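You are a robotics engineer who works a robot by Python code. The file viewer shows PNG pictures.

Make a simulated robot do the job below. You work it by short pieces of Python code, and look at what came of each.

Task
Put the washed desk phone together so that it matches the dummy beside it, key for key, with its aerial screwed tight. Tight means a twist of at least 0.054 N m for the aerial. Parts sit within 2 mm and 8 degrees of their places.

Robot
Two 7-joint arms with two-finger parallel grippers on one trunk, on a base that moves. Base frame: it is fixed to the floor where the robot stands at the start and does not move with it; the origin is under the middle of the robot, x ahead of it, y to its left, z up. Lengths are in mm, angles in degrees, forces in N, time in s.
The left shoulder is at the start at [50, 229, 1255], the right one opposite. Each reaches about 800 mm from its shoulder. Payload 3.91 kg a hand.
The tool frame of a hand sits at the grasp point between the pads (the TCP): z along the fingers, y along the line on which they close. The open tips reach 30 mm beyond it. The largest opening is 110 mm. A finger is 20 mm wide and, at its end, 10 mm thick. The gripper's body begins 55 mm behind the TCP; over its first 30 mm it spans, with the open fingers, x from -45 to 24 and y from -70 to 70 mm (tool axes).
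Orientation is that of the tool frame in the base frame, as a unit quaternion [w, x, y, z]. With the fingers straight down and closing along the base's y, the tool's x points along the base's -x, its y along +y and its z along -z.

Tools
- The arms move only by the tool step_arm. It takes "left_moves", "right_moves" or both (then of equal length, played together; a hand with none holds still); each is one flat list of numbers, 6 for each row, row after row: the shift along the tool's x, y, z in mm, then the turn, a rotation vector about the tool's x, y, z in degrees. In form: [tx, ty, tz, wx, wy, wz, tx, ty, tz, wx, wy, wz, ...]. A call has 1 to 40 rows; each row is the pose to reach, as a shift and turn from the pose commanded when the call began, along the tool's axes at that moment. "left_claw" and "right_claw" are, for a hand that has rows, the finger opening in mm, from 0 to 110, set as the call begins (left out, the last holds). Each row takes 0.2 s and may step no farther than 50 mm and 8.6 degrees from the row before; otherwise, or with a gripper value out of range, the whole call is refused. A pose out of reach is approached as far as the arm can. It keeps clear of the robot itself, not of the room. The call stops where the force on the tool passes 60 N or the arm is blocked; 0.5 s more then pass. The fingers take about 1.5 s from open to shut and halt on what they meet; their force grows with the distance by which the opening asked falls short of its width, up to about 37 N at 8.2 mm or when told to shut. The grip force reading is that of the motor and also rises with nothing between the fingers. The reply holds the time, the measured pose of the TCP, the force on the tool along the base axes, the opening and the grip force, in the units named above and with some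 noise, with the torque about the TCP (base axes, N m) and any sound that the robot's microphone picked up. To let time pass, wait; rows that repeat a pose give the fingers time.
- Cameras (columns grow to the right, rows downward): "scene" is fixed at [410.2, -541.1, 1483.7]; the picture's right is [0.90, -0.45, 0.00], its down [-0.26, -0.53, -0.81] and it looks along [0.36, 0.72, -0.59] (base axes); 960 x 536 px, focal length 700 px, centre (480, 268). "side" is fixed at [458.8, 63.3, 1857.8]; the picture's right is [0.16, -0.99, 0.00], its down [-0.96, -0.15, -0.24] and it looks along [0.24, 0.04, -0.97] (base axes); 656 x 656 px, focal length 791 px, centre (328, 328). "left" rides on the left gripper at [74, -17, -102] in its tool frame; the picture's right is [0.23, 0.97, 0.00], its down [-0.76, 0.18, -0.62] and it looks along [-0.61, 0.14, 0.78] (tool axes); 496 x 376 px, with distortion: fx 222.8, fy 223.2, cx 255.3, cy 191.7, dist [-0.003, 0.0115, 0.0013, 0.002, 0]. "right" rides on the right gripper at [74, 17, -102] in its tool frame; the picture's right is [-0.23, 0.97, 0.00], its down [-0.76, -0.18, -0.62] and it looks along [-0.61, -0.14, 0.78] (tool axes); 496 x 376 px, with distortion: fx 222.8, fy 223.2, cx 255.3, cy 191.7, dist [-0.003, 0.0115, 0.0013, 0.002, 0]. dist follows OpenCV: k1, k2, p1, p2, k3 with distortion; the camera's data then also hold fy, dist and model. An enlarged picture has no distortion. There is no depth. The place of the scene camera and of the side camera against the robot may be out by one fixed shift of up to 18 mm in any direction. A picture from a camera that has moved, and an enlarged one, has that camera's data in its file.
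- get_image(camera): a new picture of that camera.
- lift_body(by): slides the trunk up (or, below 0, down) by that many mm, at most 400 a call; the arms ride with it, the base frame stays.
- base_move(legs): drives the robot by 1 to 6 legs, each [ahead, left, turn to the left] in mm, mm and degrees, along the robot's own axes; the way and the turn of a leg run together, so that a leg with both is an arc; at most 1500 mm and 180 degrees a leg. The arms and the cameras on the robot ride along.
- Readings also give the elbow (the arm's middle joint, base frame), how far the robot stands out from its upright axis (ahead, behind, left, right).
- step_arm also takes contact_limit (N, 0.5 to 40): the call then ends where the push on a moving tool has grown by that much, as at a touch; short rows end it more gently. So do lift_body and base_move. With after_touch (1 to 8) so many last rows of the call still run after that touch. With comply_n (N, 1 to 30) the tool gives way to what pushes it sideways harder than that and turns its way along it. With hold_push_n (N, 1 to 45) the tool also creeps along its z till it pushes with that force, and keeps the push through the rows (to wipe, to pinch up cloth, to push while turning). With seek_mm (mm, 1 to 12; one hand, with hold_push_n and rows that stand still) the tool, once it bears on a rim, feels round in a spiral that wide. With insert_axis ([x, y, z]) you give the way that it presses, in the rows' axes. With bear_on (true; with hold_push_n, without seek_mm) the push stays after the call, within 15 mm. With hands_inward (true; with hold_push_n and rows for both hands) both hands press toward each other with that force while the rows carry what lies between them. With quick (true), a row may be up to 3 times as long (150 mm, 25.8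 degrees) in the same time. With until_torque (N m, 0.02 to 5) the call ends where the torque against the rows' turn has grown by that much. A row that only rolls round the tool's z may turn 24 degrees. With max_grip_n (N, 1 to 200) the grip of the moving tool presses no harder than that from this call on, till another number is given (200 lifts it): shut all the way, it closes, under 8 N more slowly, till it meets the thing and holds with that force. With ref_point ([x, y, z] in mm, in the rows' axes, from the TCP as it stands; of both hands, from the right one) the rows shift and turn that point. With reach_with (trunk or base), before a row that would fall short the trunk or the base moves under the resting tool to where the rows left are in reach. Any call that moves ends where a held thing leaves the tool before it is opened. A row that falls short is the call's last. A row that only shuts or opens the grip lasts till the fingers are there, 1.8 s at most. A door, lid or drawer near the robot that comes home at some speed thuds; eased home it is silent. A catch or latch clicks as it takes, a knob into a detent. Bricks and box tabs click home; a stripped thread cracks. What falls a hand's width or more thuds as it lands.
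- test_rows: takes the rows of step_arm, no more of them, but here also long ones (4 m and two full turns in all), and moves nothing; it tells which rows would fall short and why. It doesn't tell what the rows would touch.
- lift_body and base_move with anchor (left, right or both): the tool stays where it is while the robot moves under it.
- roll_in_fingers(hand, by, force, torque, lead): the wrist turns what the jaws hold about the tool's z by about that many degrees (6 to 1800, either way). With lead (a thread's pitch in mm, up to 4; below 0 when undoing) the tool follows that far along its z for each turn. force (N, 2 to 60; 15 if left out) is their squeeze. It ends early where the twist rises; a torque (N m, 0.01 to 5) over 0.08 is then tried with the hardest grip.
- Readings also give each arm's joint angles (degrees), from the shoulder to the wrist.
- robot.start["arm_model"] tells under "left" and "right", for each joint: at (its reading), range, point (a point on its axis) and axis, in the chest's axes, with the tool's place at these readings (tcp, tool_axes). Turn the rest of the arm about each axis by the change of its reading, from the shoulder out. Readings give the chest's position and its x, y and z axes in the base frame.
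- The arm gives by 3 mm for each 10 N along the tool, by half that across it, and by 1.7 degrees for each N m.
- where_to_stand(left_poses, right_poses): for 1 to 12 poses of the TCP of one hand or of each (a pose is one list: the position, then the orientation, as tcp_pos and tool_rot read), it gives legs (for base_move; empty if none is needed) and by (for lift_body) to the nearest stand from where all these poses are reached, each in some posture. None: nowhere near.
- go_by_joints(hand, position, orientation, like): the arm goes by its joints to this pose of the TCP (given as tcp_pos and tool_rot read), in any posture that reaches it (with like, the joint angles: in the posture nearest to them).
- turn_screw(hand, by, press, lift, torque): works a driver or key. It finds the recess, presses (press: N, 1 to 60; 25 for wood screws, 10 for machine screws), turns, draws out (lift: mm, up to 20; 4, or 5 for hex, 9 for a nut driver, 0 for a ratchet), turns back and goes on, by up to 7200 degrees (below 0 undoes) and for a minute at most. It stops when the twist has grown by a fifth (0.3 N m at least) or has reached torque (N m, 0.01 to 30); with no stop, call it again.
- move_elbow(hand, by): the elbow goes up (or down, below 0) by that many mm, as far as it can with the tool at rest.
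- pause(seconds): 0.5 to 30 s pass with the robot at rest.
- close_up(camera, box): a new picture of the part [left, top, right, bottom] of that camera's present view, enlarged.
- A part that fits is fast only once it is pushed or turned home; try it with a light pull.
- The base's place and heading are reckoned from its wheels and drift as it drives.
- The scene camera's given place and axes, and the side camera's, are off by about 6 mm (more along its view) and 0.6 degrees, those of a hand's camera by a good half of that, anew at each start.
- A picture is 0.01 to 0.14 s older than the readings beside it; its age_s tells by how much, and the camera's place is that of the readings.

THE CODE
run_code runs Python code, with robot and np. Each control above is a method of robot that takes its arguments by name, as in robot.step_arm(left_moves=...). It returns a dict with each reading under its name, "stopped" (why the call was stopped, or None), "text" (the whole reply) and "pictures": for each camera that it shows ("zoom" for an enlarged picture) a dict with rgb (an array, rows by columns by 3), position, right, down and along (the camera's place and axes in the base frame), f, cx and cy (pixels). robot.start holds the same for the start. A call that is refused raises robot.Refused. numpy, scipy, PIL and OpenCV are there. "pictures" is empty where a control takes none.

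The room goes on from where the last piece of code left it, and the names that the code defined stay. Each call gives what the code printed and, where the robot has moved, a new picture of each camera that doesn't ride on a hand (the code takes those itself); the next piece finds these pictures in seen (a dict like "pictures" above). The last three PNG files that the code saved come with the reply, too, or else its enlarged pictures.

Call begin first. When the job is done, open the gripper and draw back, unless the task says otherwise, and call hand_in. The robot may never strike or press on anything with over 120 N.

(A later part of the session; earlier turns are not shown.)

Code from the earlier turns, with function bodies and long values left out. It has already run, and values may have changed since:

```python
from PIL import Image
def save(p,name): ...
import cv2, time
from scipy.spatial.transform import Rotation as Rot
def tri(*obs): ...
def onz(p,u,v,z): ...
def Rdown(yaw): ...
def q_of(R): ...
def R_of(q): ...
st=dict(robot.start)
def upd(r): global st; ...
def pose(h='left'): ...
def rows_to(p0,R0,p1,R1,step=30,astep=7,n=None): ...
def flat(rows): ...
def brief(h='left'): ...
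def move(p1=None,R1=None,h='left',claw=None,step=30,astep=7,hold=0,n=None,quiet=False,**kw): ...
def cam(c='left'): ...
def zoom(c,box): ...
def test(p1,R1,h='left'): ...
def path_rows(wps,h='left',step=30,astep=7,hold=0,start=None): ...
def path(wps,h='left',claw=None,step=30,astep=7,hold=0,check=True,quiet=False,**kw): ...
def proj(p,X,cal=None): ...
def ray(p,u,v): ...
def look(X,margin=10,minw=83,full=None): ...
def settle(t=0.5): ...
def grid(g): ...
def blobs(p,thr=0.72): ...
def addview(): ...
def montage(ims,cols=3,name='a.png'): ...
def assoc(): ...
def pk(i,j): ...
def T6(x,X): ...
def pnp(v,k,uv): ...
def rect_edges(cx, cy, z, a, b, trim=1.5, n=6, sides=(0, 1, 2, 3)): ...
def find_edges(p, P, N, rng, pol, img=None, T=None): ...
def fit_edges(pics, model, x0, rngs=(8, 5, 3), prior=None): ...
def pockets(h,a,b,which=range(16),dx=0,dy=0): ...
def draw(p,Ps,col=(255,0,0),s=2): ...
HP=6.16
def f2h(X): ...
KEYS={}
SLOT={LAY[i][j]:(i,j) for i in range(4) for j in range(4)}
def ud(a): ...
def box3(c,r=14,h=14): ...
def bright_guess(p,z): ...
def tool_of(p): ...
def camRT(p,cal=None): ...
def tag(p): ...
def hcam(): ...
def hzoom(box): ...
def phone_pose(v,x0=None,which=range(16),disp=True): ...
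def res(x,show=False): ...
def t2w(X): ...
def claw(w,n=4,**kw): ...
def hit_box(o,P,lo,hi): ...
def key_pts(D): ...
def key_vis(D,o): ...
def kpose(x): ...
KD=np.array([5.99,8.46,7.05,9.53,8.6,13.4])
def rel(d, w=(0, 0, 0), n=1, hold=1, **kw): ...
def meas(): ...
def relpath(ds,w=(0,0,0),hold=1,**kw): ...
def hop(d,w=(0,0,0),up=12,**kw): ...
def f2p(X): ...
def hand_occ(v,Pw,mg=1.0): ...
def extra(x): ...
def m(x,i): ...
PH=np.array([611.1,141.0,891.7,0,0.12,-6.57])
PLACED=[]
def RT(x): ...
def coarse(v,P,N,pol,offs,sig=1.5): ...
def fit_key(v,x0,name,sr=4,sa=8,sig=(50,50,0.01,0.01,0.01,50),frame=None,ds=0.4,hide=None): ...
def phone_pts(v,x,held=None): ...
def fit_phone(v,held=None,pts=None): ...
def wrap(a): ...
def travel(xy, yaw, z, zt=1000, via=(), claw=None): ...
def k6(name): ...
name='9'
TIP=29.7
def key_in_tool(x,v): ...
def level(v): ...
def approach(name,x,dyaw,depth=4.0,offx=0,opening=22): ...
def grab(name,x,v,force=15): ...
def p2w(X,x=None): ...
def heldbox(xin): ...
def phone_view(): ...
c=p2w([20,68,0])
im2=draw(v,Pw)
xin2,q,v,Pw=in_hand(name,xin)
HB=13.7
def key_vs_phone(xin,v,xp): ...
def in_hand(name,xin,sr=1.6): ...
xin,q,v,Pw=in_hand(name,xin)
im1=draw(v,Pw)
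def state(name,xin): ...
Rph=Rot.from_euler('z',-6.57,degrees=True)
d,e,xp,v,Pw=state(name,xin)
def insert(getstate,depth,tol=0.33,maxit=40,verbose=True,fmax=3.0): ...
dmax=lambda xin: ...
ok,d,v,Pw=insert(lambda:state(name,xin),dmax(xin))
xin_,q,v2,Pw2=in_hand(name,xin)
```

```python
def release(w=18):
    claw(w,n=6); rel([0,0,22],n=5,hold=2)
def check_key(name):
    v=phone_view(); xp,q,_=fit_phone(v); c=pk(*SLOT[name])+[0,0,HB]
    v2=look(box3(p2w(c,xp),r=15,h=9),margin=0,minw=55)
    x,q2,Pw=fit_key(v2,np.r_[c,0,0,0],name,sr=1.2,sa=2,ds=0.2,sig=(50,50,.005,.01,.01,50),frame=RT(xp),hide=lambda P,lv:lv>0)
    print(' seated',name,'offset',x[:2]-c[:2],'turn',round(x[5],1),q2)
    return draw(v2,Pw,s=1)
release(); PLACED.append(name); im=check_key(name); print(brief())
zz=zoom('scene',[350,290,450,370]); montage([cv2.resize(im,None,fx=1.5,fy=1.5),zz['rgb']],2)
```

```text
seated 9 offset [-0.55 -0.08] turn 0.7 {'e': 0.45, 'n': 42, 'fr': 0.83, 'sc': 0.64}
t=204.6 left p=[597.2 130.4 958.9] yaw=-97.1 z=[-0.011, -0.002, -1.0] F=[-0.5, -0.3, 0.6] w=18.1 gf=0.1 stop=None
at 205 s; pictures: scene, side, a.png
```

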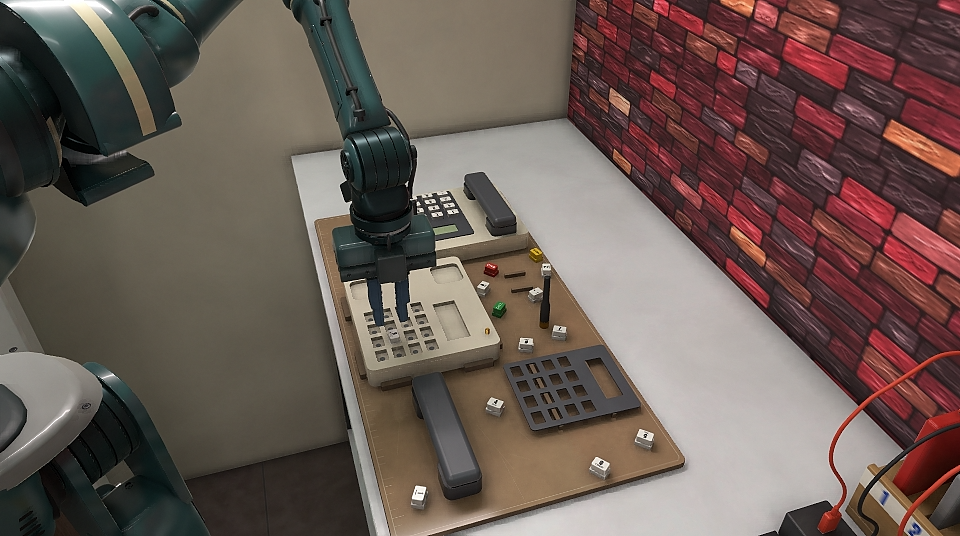

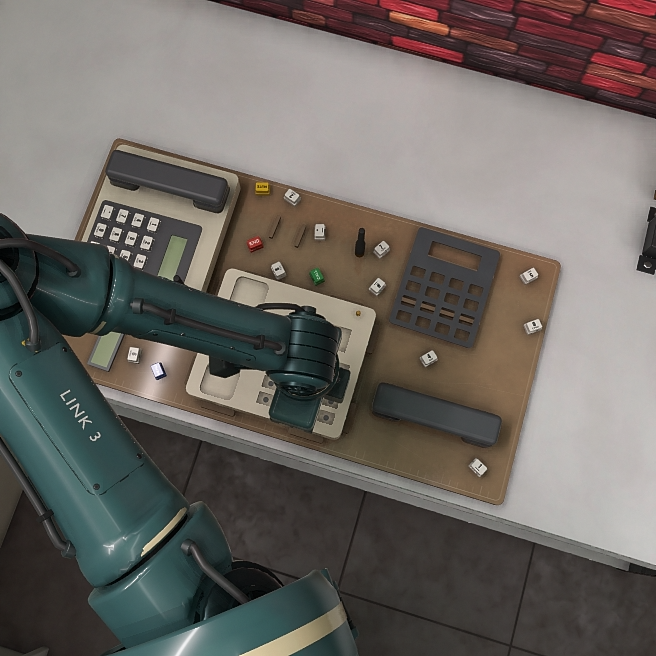

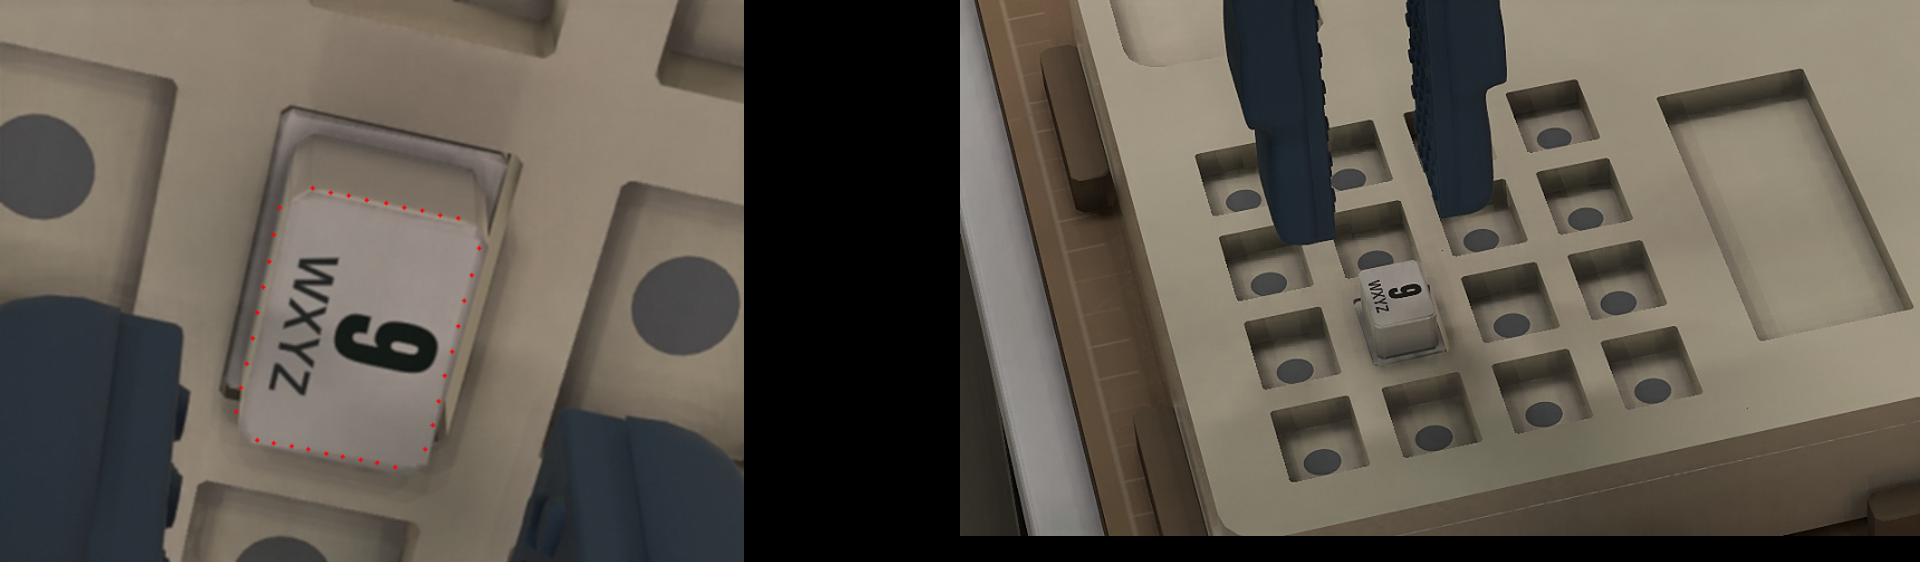

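```python
ZK=881.7; YIN=0.4; SOLE=41.0; MATS=[]
def approach(name,x,dyaw,offx=0,opening=21):
    yaw=x[5]+dyaw; zf=ZK-HB+SOLE
    move(np.r_[x[:2],zf+14]+ud(yaw)*offx-ud(yaw+90)*YIN,Rdown(yaw),claw=opening,step=6,hold=4,quiet=True)
    cum=0; offs=[]; hs=[9,5,0,0,0,0,0,0]
    for it,h in enumerate(hs):
        p,R=pose(); offs.append(p[2]-cum); zh=0.7*(np.mean(offs)+cum)+0.3*p[2]
        v=look(box3(x,r=14),margin=0,minw=55)
        x,q,Pw=fit_key(v,np.r_[x[:2],ZK+p[2]-zh,0,0,x[5]],name,sr=2.8,sa=2); yaw=x[5]+dyaw
        err=np.r_[x[:2],0]+ud(yaw)*offx-ud(yaw+90)*YIN-p; err[2]=zf+h-(np.mean(offs)+cum)
        ew=(Rdown(yaw)*R.inv()).as_rotvec(degrees=True); et=R.inv().apply(err)
        if q['fr']<0.4 or np.linalg.norm(err[:2])>4.5:
            Image.fromarray(draw(v,Pw)).save('bad.png'); raise RuntimeError(f'bad fit {x} {q} {et}')
        if it>=3 and abs(et[0])<1.5 and abs(et[1])<0.9 and abs(et[2])<0.6 and abs(ew[2])<1.2: break
        if it==len(hs)-1: break
        r=rel(err*[.85,.85,1],ew*(np.abs(ew)>0.35),n=max(1,int(abs(err[2])/2.5)),hold=2,contact_limit=4); cum+=err[2]
        assert not r['stopped'],r['stopped']
    print(' at key',name,x[[0,1,5]],q,'err',et,'its',it,'zh',round(zh,1),'read',p[2])
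    return x,v,Pw,zh
HELD={}
def pick(name,dyaw=-90,offx=0,opening=21,via=(),turn=0,hover_only=False,zt=1000):
    x=k6(name); yaw=x[5]+dyaw+turn
    travel(x,yaw,ZK+30+26,via=via,claw=30,zt=zt); settle()
    v=look(box3(x,r=17),margin=0,minw=55); x,q,Pw=fit_key(v,x,name,sr=7,sa=10,ds=0.5); print(' found',name,x[[0,1,5]],q)
    HELD['found']=draw(v,Pw,s=1)
    if q['fr']<0.4 or q['sc']<0.3: Image.fromarray(draw(v,Pw)).save('bad.png'); raise RuntimeError('not found')
    KEYS[name][[0,1,3]]=x[[0,1,5]]
    if hover_only: return x
    finish_pick(name,dyaw,offx,opening)
def finish_pick(name,dyaw=-90,offx=0,opening=21):
    x,v,Pw,zh=approach(name,k6(name),dyaw,offx,opening)
    Rf,tf=level(v); R,t=RT(x); xin=np.r_[Rf.inv().apply(t-tf),(Rf.inv()*R).as_euler('ZYX',degrees=True)[::-1]]
    claw(0,n=6,max_grip_n=15); w=st['left_gripper_width']; rel([0,0,30],n=6,hold=1)
    print(' grip',w,st['left_gripper_width'],st['left_gripper_force'],xin)
    assert abs(st['left_gripper_width']-(11 if abs(wrap(dyaw))==90 else 16))<1.2,'grip width'
    xin[1]=YIN; xin[3]=0; xin[5]=wrap(-dyaw); HELD.update(name=name,xin=xin,dyaw=dyaw,zh=zh)
def in_hand(name,xin,sr=2.4):
    p,R=pose(); Rf=R*Rdown(0).inv()
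    v=look(box3(Rf.apply(xin[:3])+p,r=13),margin=0,minw=55)
    x,q,Pw=fit_key(v,xin,name,sr=0,sig=(3,.005,0.005,0.01,0.02,0.02),frame=level(v)) if sr==0 else fit_x(v,xin,name,sr)
    return x,q,v,Pw
def fit_x(v,xin,name,sr):
    Rf,tf=level(v); P,N,lv=key_pts(KD); R,t=RT(xin); Pw=Rf.apply(R.apply(P)+t)+tf; Nw=(Rf*R).apply(N)
    s_=key_vis(KD,R.inv().apply(Rf.inv().apply(camRT(v)[1]-tf)-t))&~hand_occ(v,Pw,0.3)
    xs=np.arange(-sr,sr+.01,.1); ax=Rf.apply([1,0,0])
    k,sc=coarse(v,Pw[s_],Nw[s_],0,(Pw[s_]+ax*a for a in xs),sig=1.5)
    x=xin.copy(); x[0]+=xs[k]
    x,q,Pw=fit_key(v,x,name,sr=0,sig=(3,.005,0.005,0.01,0.02,0.02),frame=level(v)); q['sc']=round(float(sc),2)
    return x,q,Pw
def touch(via=(),zt=1000):
    name,xin=HELD['name'],HELD['xin']; yaw=-6.57+HELD['dyaw']
    travel(p2w([20,68,0]),yaw,898+SOLE+7,via=via,zt=zt)
    for i in range(4):
        v=phone_view(); xp,q,Pw=fit_phone(v,heldbox(xin)); b,e=key_vs_phone(xin,v,xp)
        r=rel([0,0,-max(b[2],0)-4],Rph.apply([-e[0],-e[1],0])*(i==0),n=int(max(b[2],0)+4),hold=1,contact_limit=2.2)
        if r['stopped']:
            rel([0,0,-0.7],hold=5)
            if st['left_contact_force'][2]<1.0: rel([0,0,-0.7],hold=5)
            if st['left_contact_force'][2]>=1.0: break
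    else: raise RuntimeError('no touch')
    v=phone_view(); xp,q,Pw=fit_phone(v,heldbox(xin)); b,e=key_vs_phone(xin,v,xp); F=st['left_contact_force'][2]
    assert q['fr']>0.75 and abs(b[2])<3.5,(q,b)
    xin[2]-=b[2]; xin[0]+=b[2]*0.58; xin[4]=xin[4]-(RT([0,0,0,0,0,HELD['dyaw']])[0].inv().apply([e[0],e[1],0]))[1]*0
    rel([0,0,16],n=3,hold=1)
    x,q,v,Pw=in_hand(name,xin); HELD['xin']=x; HELD['hand']=draw(v,Pw,s=1); MATS.append((name,HELD['zh']+x[2]-HB))
    print(' touch F',F,'dz',round(b[2],2),'in hand',x,q,'overlap',round(TIP+x[2],1),'mat',round(MATS[-1][1],1))
    assert q['fr']>0.55,q
def put(verbose=False):
    name,xin=HELD['name'],HELD['xin']
    d,e,xp,v,Pw=state(name,xin)
    rel(Rph.apply([-d[0],-d[1],15-d[2]]),Rph.apply(-e),n=4,hold=2)
    d,e,xp,v,Pw=state(name,xin); r=rel(Rph.apply([-d[0],-d[1],5-d[2]]),Rph.apply(-e)*(np.abs(e).max()>.5),n=4,hold=2,contact_limit=4); assert not r['stopped']
    ok,d,v,Pw=insert(lambda:state(name,xin),max(1.4,dmax(xin)),verbose=verbose); assert ok,'not in'
    release(18 if abs(wrap(HELD['dyaw']))==90 else 23); PLACED.append(name); im=check_key(name)
    return [HELD['found'],HELD['hand'],im]
pick('0'); touch(); ims=put(True); montage(ims)
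```

```text
found 0 [ 740.95 -134.95   29.76] {'e': 0.35, 'n': 70, 'fr': 0.76, 'sc': 0.93}
 at key 0 [ 740.65 -135.45   29.77] {'e': 0.35, 'n': 67, 'fr': 0.82, 'sc': 0.78} err [0.04 0.84 0.32] its 3 zh 909.6 read 910.3
 grip 10.8 10.8 14.5 [  0.08   1.25 -27.92  -0.26  -0.01  90.03]
 touch F 2.7 dz -0.72 in hand [  0.25   0.4  -27.19  -0.    -0.02  90.02] {'e': 0.24, 'n': 41, 'fr': 0.93, 'sc': 0.58} overlap 2.5 mat 868.7
  0 d=[-0.31 -0.35  5.27] e=[-0.02 -0.26 -0.41] F=[ 1.1 -0.3  1. ]
  1 d=[-0.53 -0.4   0.54] e=[ 0.   -0.24 -0.4 ] F=[ 0.  -0.2 -1. ]
  2 d=[ 0.74  0.27 -0.51] e=[-0.01 -0.25 -0.4 ] F=[-0.8  0.3  0.1]
  3 d=[ 0.74  0.21 -0.47] e=[-0.02 -0.26 -0.4 ] F=[-0.5 -0.6 -0.2]
  4 d=[ 0.01  0.23 -1.96] e=[-0.03 -0.27 -0.39] F=[ 0.1 -0.8 -0.4]
 seated 0 offset [-0.48  0.17] turn 1.1 {'e': 0.51, 'n': 42, 'fr': 0.86, 'sc': 0.72}
at 239 s; pictures: scene, side, a.png
```

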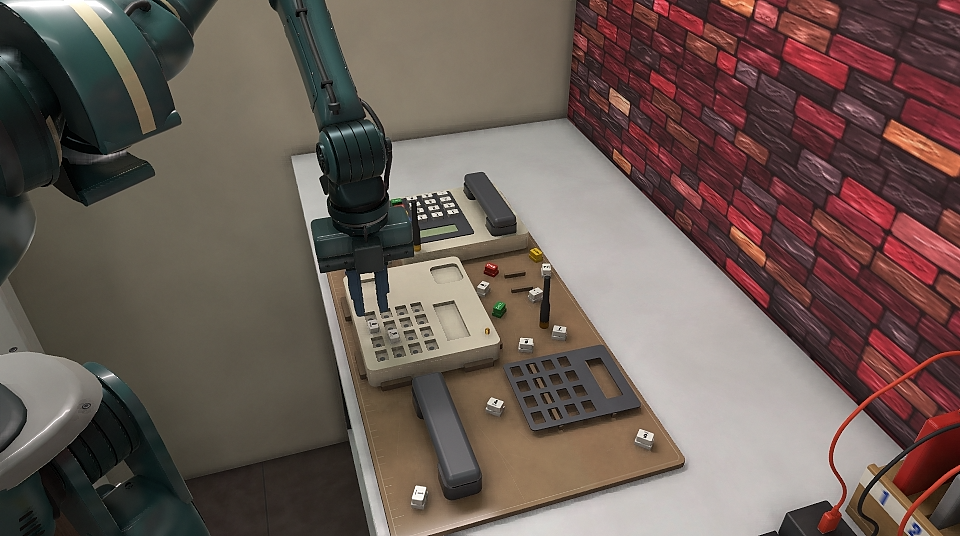

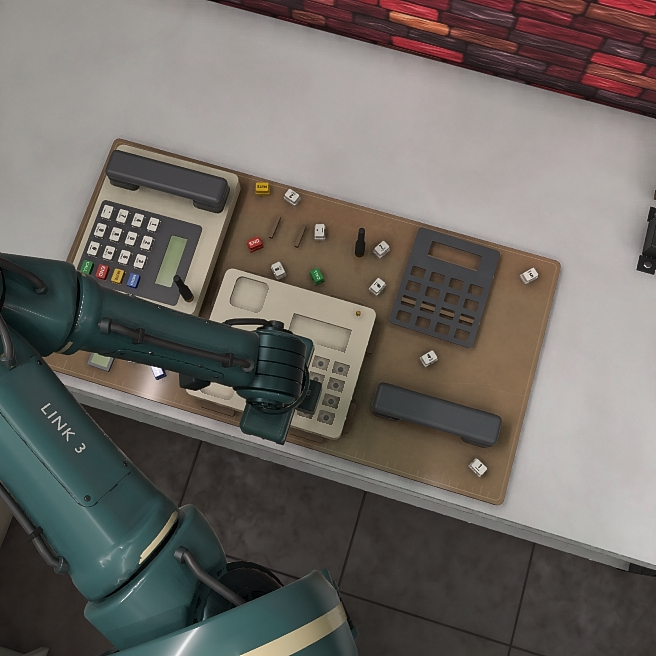

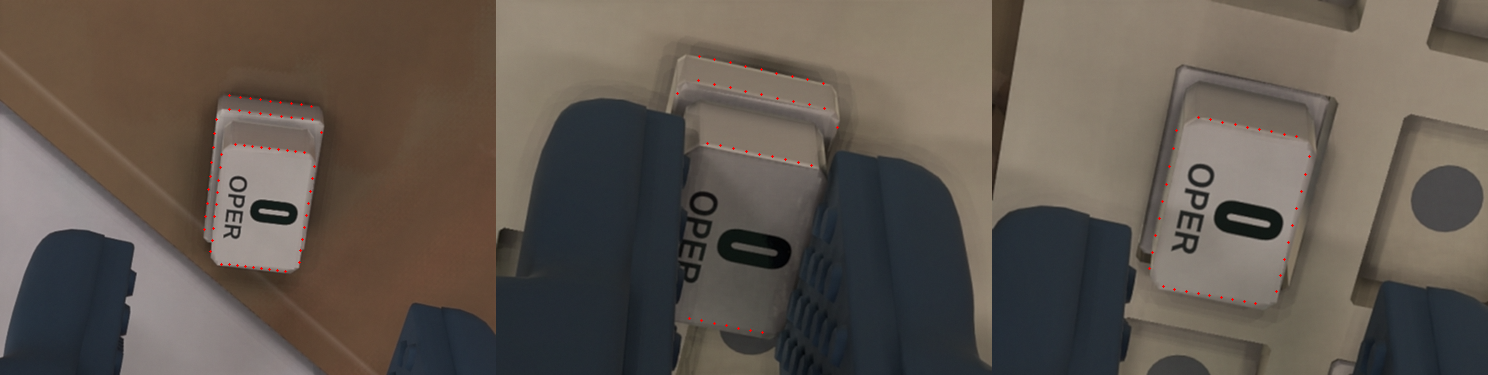

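```python
YIN=0.25
pick('CALL',opening=20); touch(); ims=put(); montage(ims)
pick('#',turn=0); touch(); ims+=put(); montage(ims)
```

```text
found CALL [758.77 153.24 126.76] {'e': 0.53, 'n': 70, 'fr': 0.8, 'sc': 0.67}
 at key CALL [758.65 152.39 126.86] {'e': 0.43, 'n': 64, 'fr': 0.8, 'sc': 0.62} err [-0.14  0.02 -0.03] its 3 zh 909.0 read 908.9
 grip 11.1 11.1 17.2 [  0.17   0.2  -27.25  -0.07   0.15  90.14]
 touch F 1.7 dz -0.3 in hand [ -0.25   0.25 -26.94   0.     0.15  89.97] {'e': 0.49, 'n': 42, 'fr': 0.67, 'sc': 0.75} overlap 2.8 mat 868.3
  38 d=[-0.33  0.86  1.1 ] e=[ 0.05 -0.18  0.22] F=[ 0.2 -0.2 -0.2]
  39 d=[-0.01 -1.04  0.95] e=[ 0.03 -0.16  0.2 ] F=[ 0.2 -0.1  0.4]
Traceback (most recent call last):
  File "code35", line 3, in <module>
    pick('CALL',opening=20); touch(); ims=put(); montage(ims)
                                          ~~~^^
  File "code34", line 74, in put
    ok,d,v,Pw=insert(lambda:state(name,xin),max(1.4,dmax(xin)),verbose=verbose); assert ok,'not in'
                                                                                        ^^
AssertionError: not in
at 307 s; pictures: scene, side, 662_zoom.png, 664_zoom.png, 666_zoom.png
```

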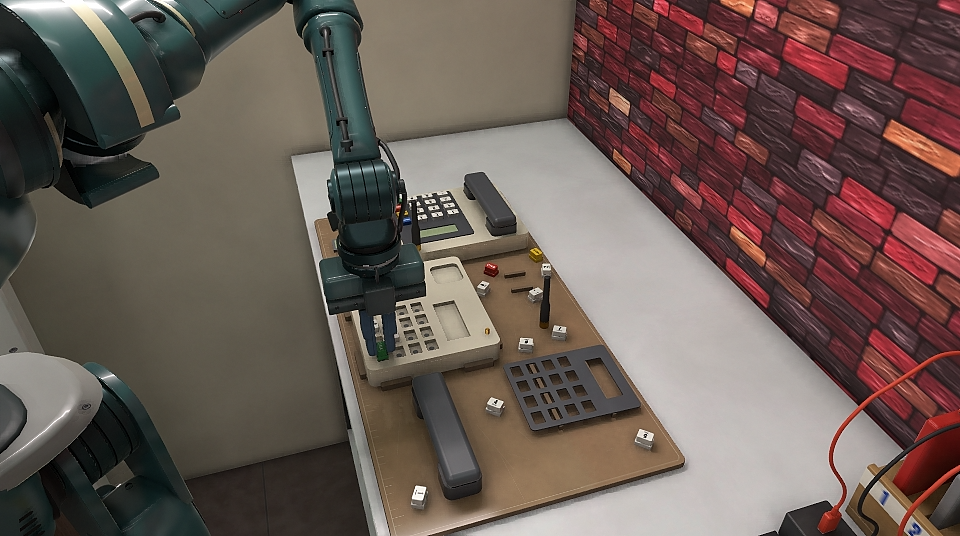

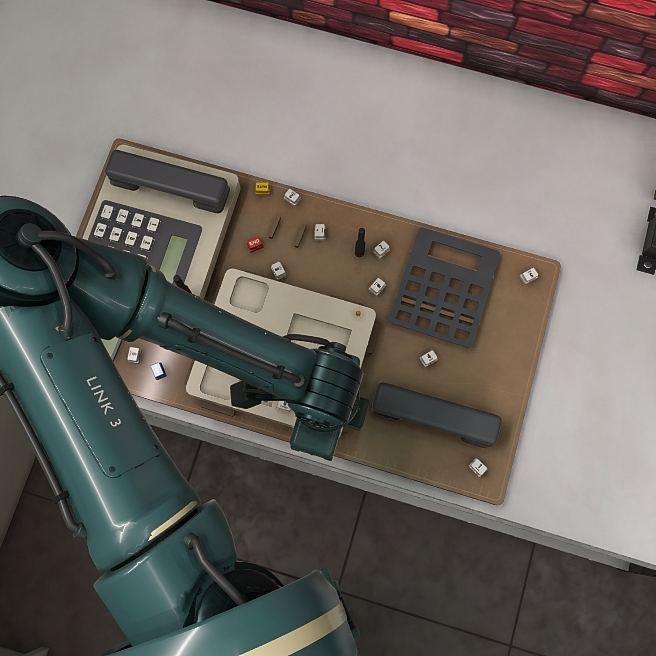

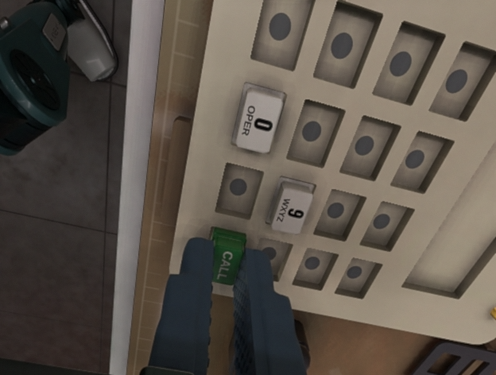

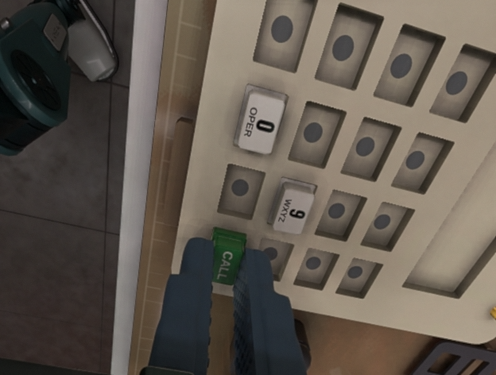

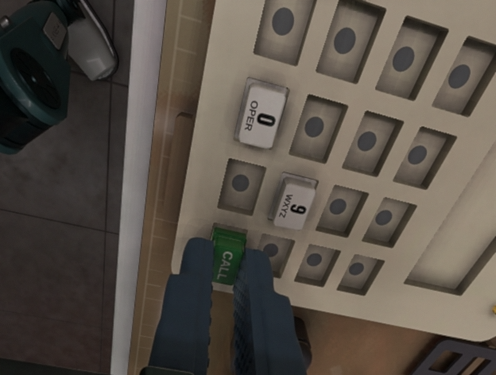

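```python
def insert(getstate,depth,tol=0.95,maxit=40,verbose=True,fmax=3.0,gain=0.5):
    log=[]; ok=False
    for it in range(maxit):
        d,e,xp,v,Pw=getstate(); F=np.array(st['left_contact_force'])
        log.append(f"  {it} d={d} e={e} F={F}")
        if d[2]<-depth+0.55: ok=True; break
        lat=-d[:2]*gain; w=np.where(np.abs(e)>[0.7,0.7,0.6],-e,0)*0.7
        if d[2]<-0.45: dz=max(-1.0,-depth-d[2]); lat=lat*0.7; w=w*0
        elif d[2]>2.2: dz=1.2-d[2]
        elif np.abs(d[:2]).max()<tol: dz=-min(d[2]+0.7,1.2) if F[2]<1.2 else -0.25; w=w*(d[2]>0.4)
        else: dz=(0.3-d[2])*0.6 if F[2]<1.2 else 0.2
        if F[2]>fmax: dz=0.25*(F[2]-fmax)+0.25
        rel(Rph.apply([lat[0],lat[1],dz]),Rph.apply(w),n=max(1,int(abs(dz)/1.5)),hold=3,contact_limit=5)
    print('\n'.join(log if verbose or not ok else log[-1:]))
    return ok,d,v,Pw
def put_end(verbose=False):
    name,xin=HELD['name'],HELD['xin']
    ok,d,v,Pw=insert(lambda:state(name,xin),max(1.4,dmax(xin)),verbose=verbose); assert ok,'not in'
    release(18 if abs(wrap(HELD['dyaw']))==90 else 23); PLACED.append(name); im=check_key(name)
    return [HELD['found'],HELD['hand'],im]
def put(verbose=False):
    name,xin=HELD['name'],HELD['xin']
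    d,e,xp,v,Pw=state(name,xin)
    rel(Rph.apply([-d[0],-d[1],15-d[2]]),Rph.apply(-e),n=4,hold=2)
    d,e,xp,v,Pw=state(name,xin); r=rel(Rph.apply([-d[0],-d[1],5-d[2]]),Rph.apply(-e)*(np.abs(e).max()>.5),n=4,hold=2,contact_limit=4); assert not r['stopped']
    return put_end(verbose)
ims=put_end(True); montage(ims)
```

```text
0 d=[-0.23  0.17  0.35] e=[ 0.03 -0.12  0.19] F=[ 0.3  0.5 -0.5]
  1 d=[-0.05  0.17 -0.65] e=[ 0.04 -0.15  0.21] F=[-0.5  0.6  1. ]
  2 d=[-0.06 -0.1  -1.64] e=[-0.02 -0.15  0.19] F=[ 0.3 -0.8 -0.4]
 seated CALL offset [ 0.65 -0.89] turn 0.1 {'e': 0.29, 'n': 42, 'fr': 0.9, 'sc': 0.79}
at 312 s; pictures: scene, side, a.png
```

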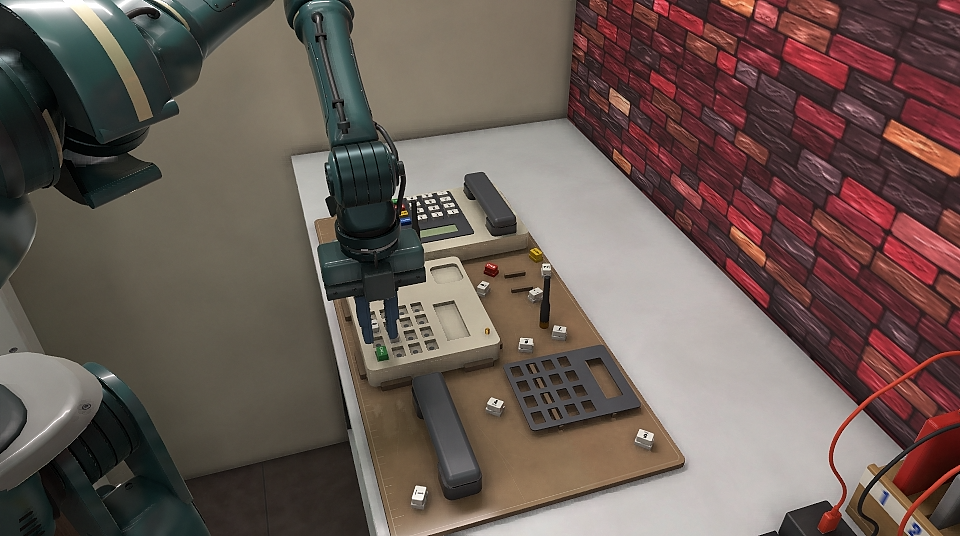

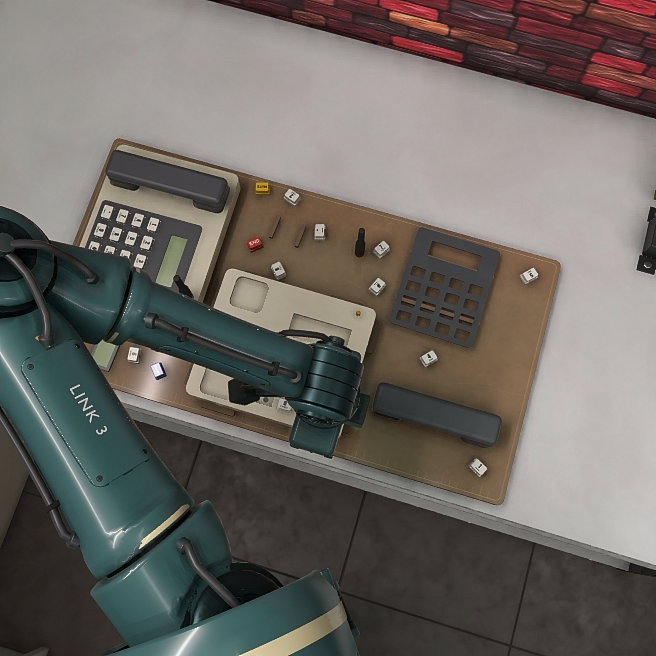

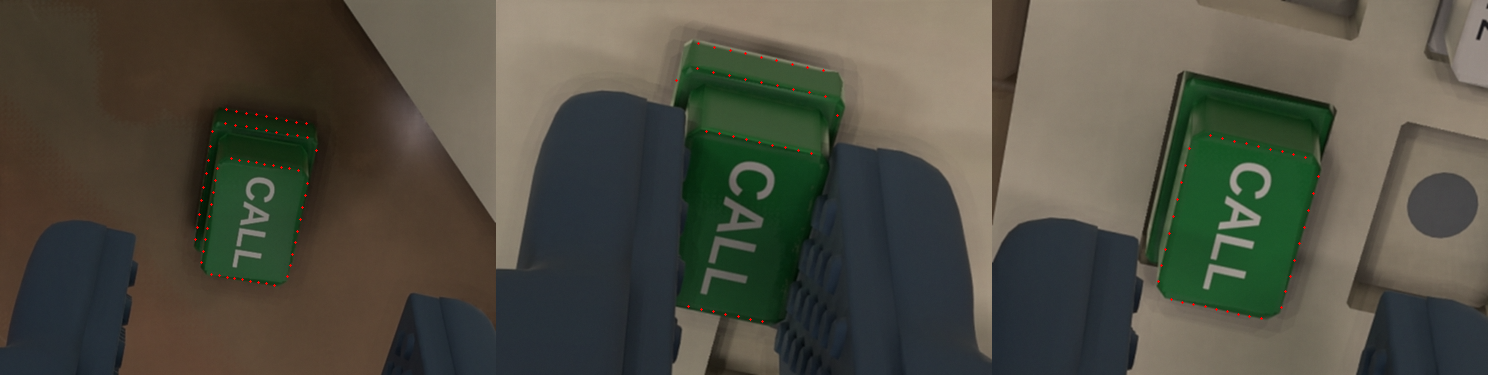

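```python
pick('END'); touch(); ims=put(); montage(ims)
pick('#'); touch(); ims+=put(); montage(ims)
print(st['left_joint angles'])
```

```text
found END [787.63 240.23  33.81] {'e': 0.34, 'n': 71, 'fr': 0.92, 'sc': 0.78}
 at key END [789.55 240.41  34.12] {'e': 0.48, 'n': 70, 'fr': 0.74, 'sc': 0.75} err [0.04 0.08 0.43] its 3 zh 909.8 read 910.7
 grip 10.8 10.8 16.3 [ -0.09   0.3  -28.1    0.11   0.06  90.32]
 touch F 1.5 dz -0.67 in hand [ -0.18   0.25 -27.43   0.     0.08  89.99] {'e': 0.71, 'n': 42, 'fr': 0.69, 'sc': 0.82} overlap 2.3 mat 868.7
  5 d=[-0.13 -0.16 -2.23] e=[ 0.05 -0.04 -0.29] F=[0.7 0.1 0. ]
 seated END offset [-0.05 -0.18] turn 0.0 {'e': 0.25, 'n': 42, 'fr': 0.93, 'sc': 0.83}
 found # [ 756.85   71.93 -121.07] {'e': 0.47, 'n': 68, 'fr': 0.68, 'sc': 0.76}
 at key # [ 756.27   71.26 -120.1 ] {'e': 0.45, 'n': 58, 'fr': 0.78, 'sc': 0.6} err [-1.21 -0.08  0.02] its 3 zh 909.0 read 909.1
 grip 11.0 11.0 15.3 [  1.25   0.23 -27.34  -0.08  -0.14  90.03]
 touch F 1.6 dz 0.03 in hand [  1.33   0.25 -27.37  -0.    -0.11  90.01] {'e': 0.68, 'n': 38, 'fr': 0.68, 'sc': 0.51} overlap 2.3 mat 868.0
  4 d=[ 0.33 -0.13 -2.79] e=[-0.08 -0.33  0.09] F=[0.  0.3 0. ]
 seated # offset [ 0.17 -0.42] turn 1.0 {'e': 0.41, 'n': 41, 'fr': 0.8, 'sc': 0.72}
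[61.7, 116.2, -101.0, 140.3, 67.7, -57.6, -7.8]
at 378 s; pictures: scene, side, a.png
```

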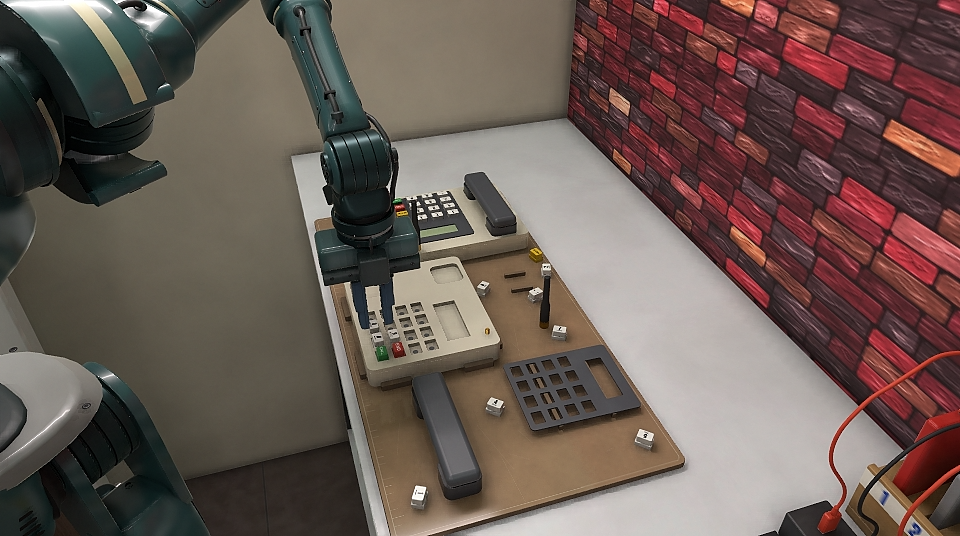

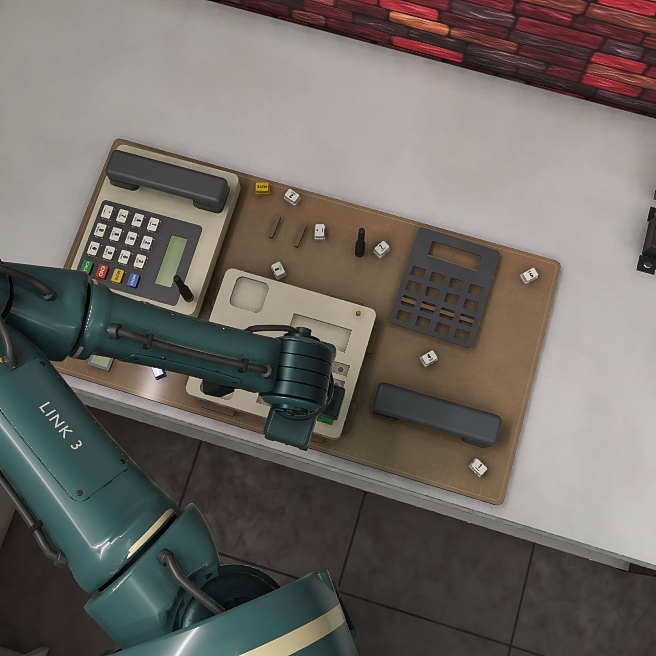

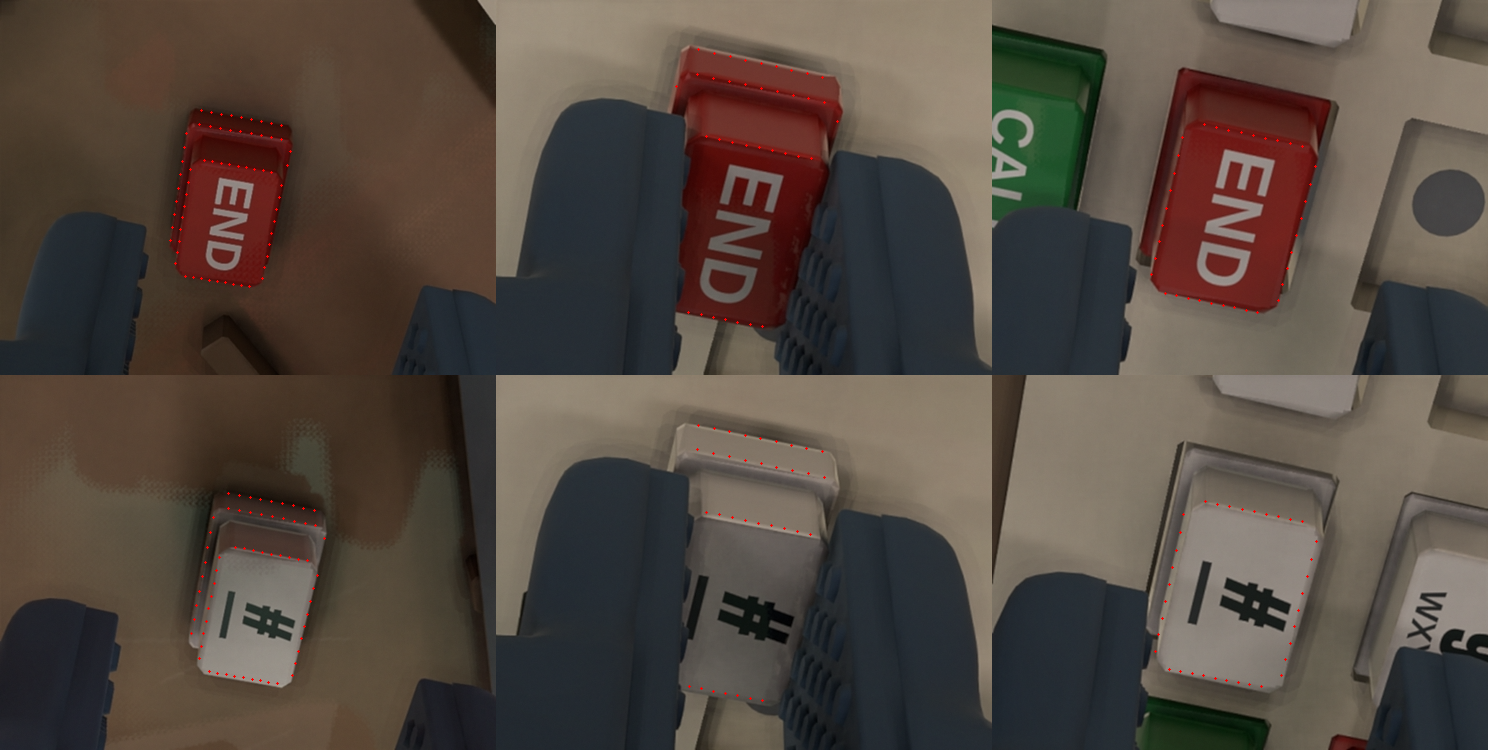

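```python
def foot(name,dyaw=-90,offx=0,opening=21,zs=(879,898),box=None):
    x=k6(name); yaw=x[5]+dyaw; c=np.r_[x[:2],0]+ud(yaw)*offx
    v=look(box3(x,r=45,h=5),margin=0,minw=55) if box is None else hzoom(box); im=None; Ps=[]
    for z_ in zs:
        for sg in(-1,1):
            P,_=rect_edges(0,sg*(opening/2+5),z_,10,5,trim=0,n=12); Ps.append(Rot.from_euler('z',yaw,degrees=True).apply(P)+c)
    im=draw(v,np.vstack(Ps[:2]),col=(0,255,0))
    for u,w in proj(v,np.vstack(Ps[2:])): cv2.circle(im,(int(u*2),int(w*2)),1,(255,0,0),-1)
    return im
pick('MUTE',turn=360,hover_only=True); print(st['left_joint angles'],brief())
montage([foot('MUTE'),HELD['found']],2)
```

```text
found MUTE [ 866.08  246.04 -171.57] {'e': 0.49, 'n': 70, 'fr': 0.74, 'sc': 0.75}
[62.0, 98.5, -97.5, 65.3, 110.0, -60.4, 121.6] t=387.3 left p=[870.4 248.1 938.9] yaw=101.1 z=[0.002, 0.006, -1.0] F=[0.4, 0.5, -1.7] w=30.2 gf=0.0 stop=None
at 387 s; pictures: scene, side, a.png
```

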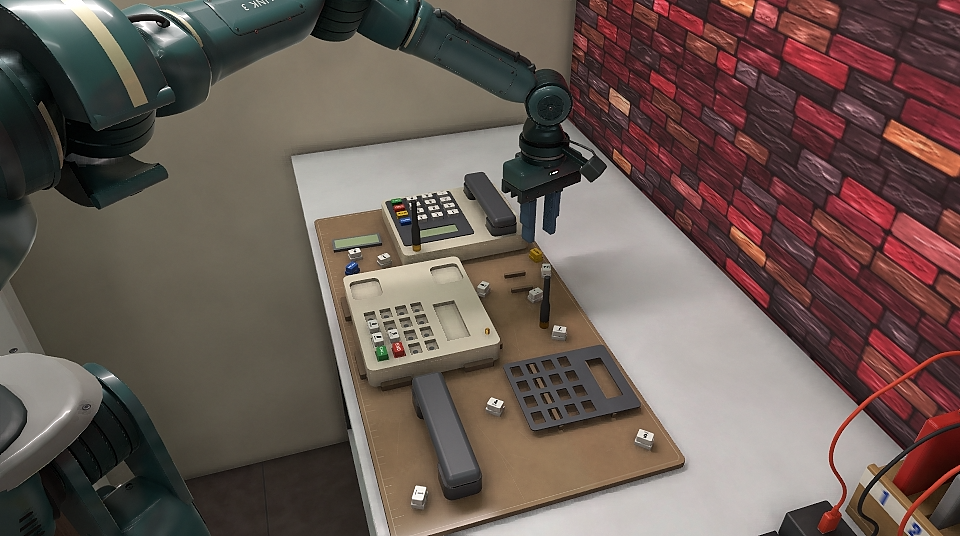

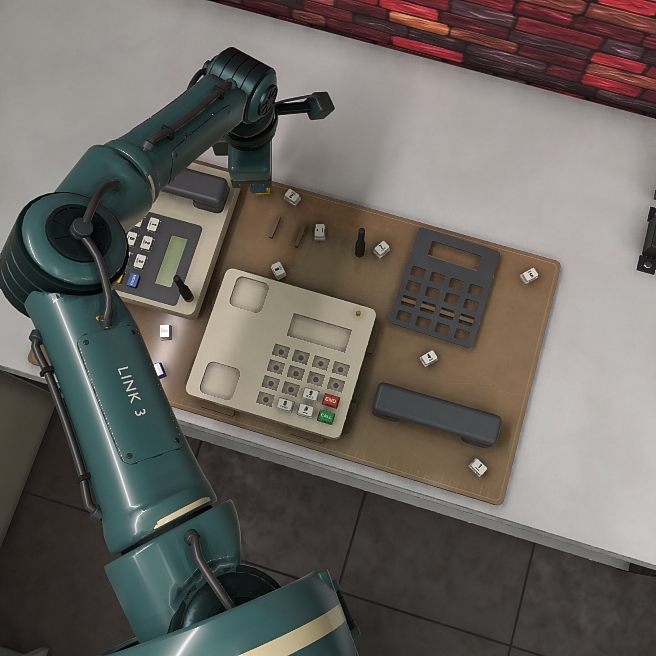

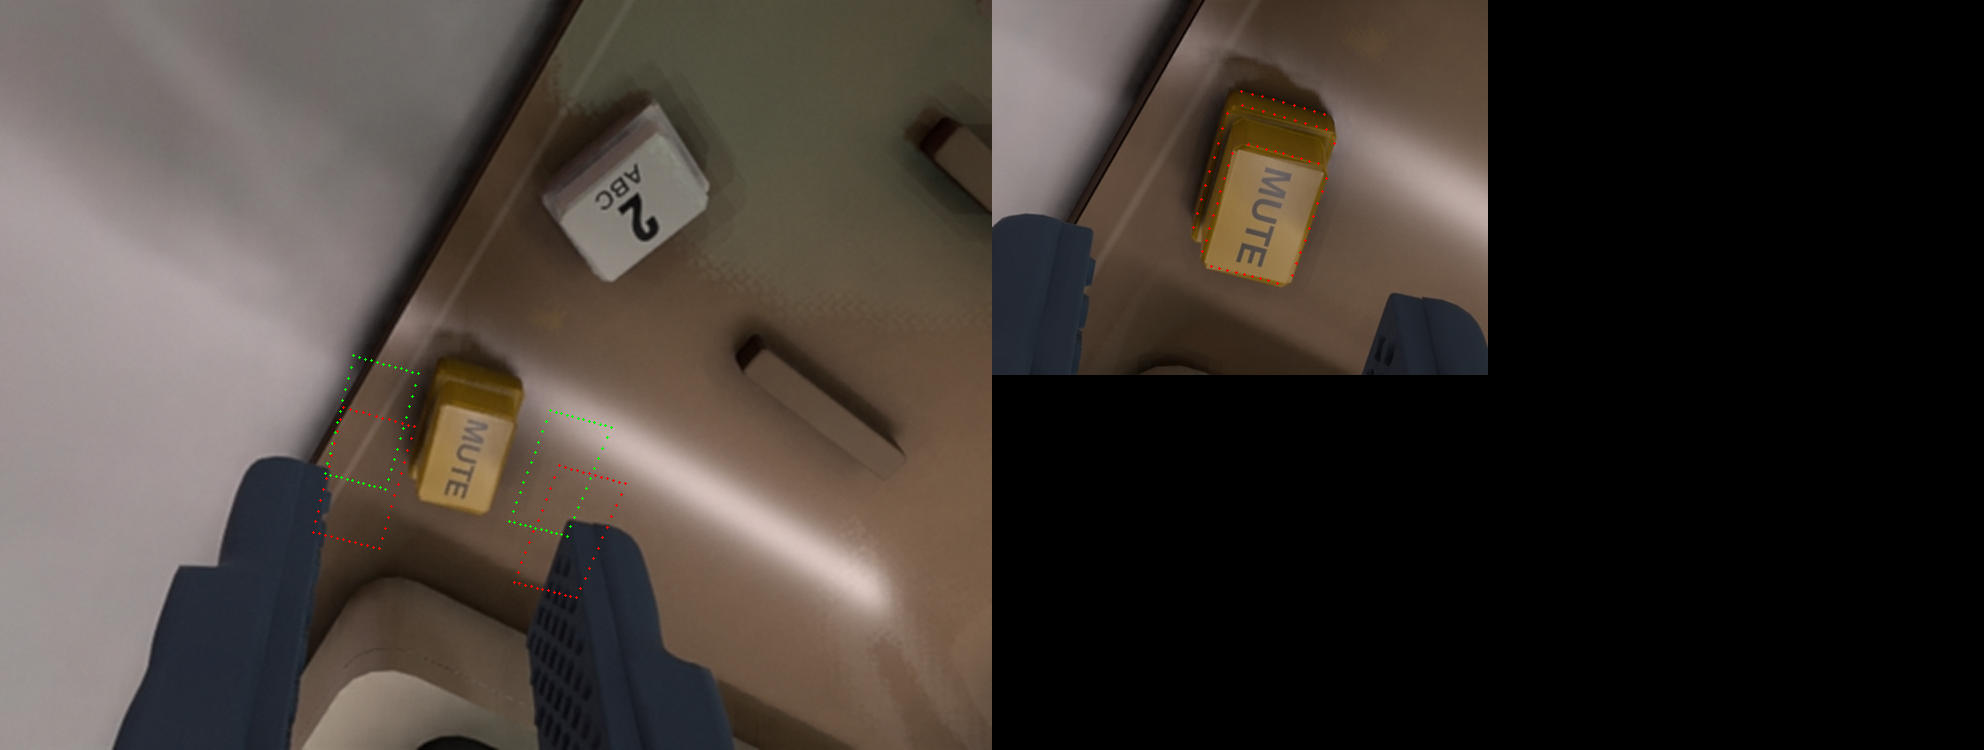

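```python
finish_pick('MUTE'); touch(); ims=put(); montage(ims)
pick('2'); touch(); ims+=put(); montage(ims)
```

```text
at key MUTE [ 866.09  247.43 -169.44] {'e': 0.63, 'n': 69, 'fr': 0.68, 'sc': 0.7} err [-0.26  0.42  0.45] its 3 zh 909.9 read 910.8
 grip 11.1 11.1 15.7 [  0.26   0.59 -28.16   0.02   0.16  89.84]
 touch F 2.3 dz -0.83 in hand [ -0.11   0.25 -27.33   0.     0.42  89.99] {'e': 0.17, 'n': 42, 'fr': 0.79, 'sc': 0.84} overlap 2.4 mat 868.8
  6 d=[-0.33  0.   -2.89] e=[-0.21 -0.22  0.19] F=[ 0.2 -0.4 -0.1]
 seated MUTE offset [ 0.59 -1.01] turn 0.2 {'e': 0.34, 'n': 42, 'fr': 0.93, 'sc': 0.78}
 found 2 [861.7  206.09 153.89] {'e': 0.3, 'n': 68, 'fr': 0.75, 'sc': 0.68}
 at key 2 [861.51 205.64 154.3 ] {'e': 0.32, 'n': 60, 'fr': 0.8, 'sc': 0.59} err [ 0.58 -0.1  -0.3 ] its 3 zh 908.4 read 907.8
 grip 10.8 10.8 15.2 [ -0.67   0.21 -26.73   0.2   -0.13  90.29]
 touch F 2.5 dz -0.42 in hand [ -0.68   0.25 -26.3   -0.     0.69  90.03] {'e': 0.61, 'n': 40, 'fr': 0.82, 'sc': 0.52} overlap 3.4 mat 868.4
  3 d=[-0.04 -0.07 -0.87] e=[-0.03  0.14 -0.12] F=[-0.1  0.9 -0.7]
 seated 2 offset [-0.43  0.23] turn 1.0 {'e': 0.45, 'n': 42, 'fr': 0.76, 'sc': 0.72}
at 459 s; pictures: scene, side, a.png
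```

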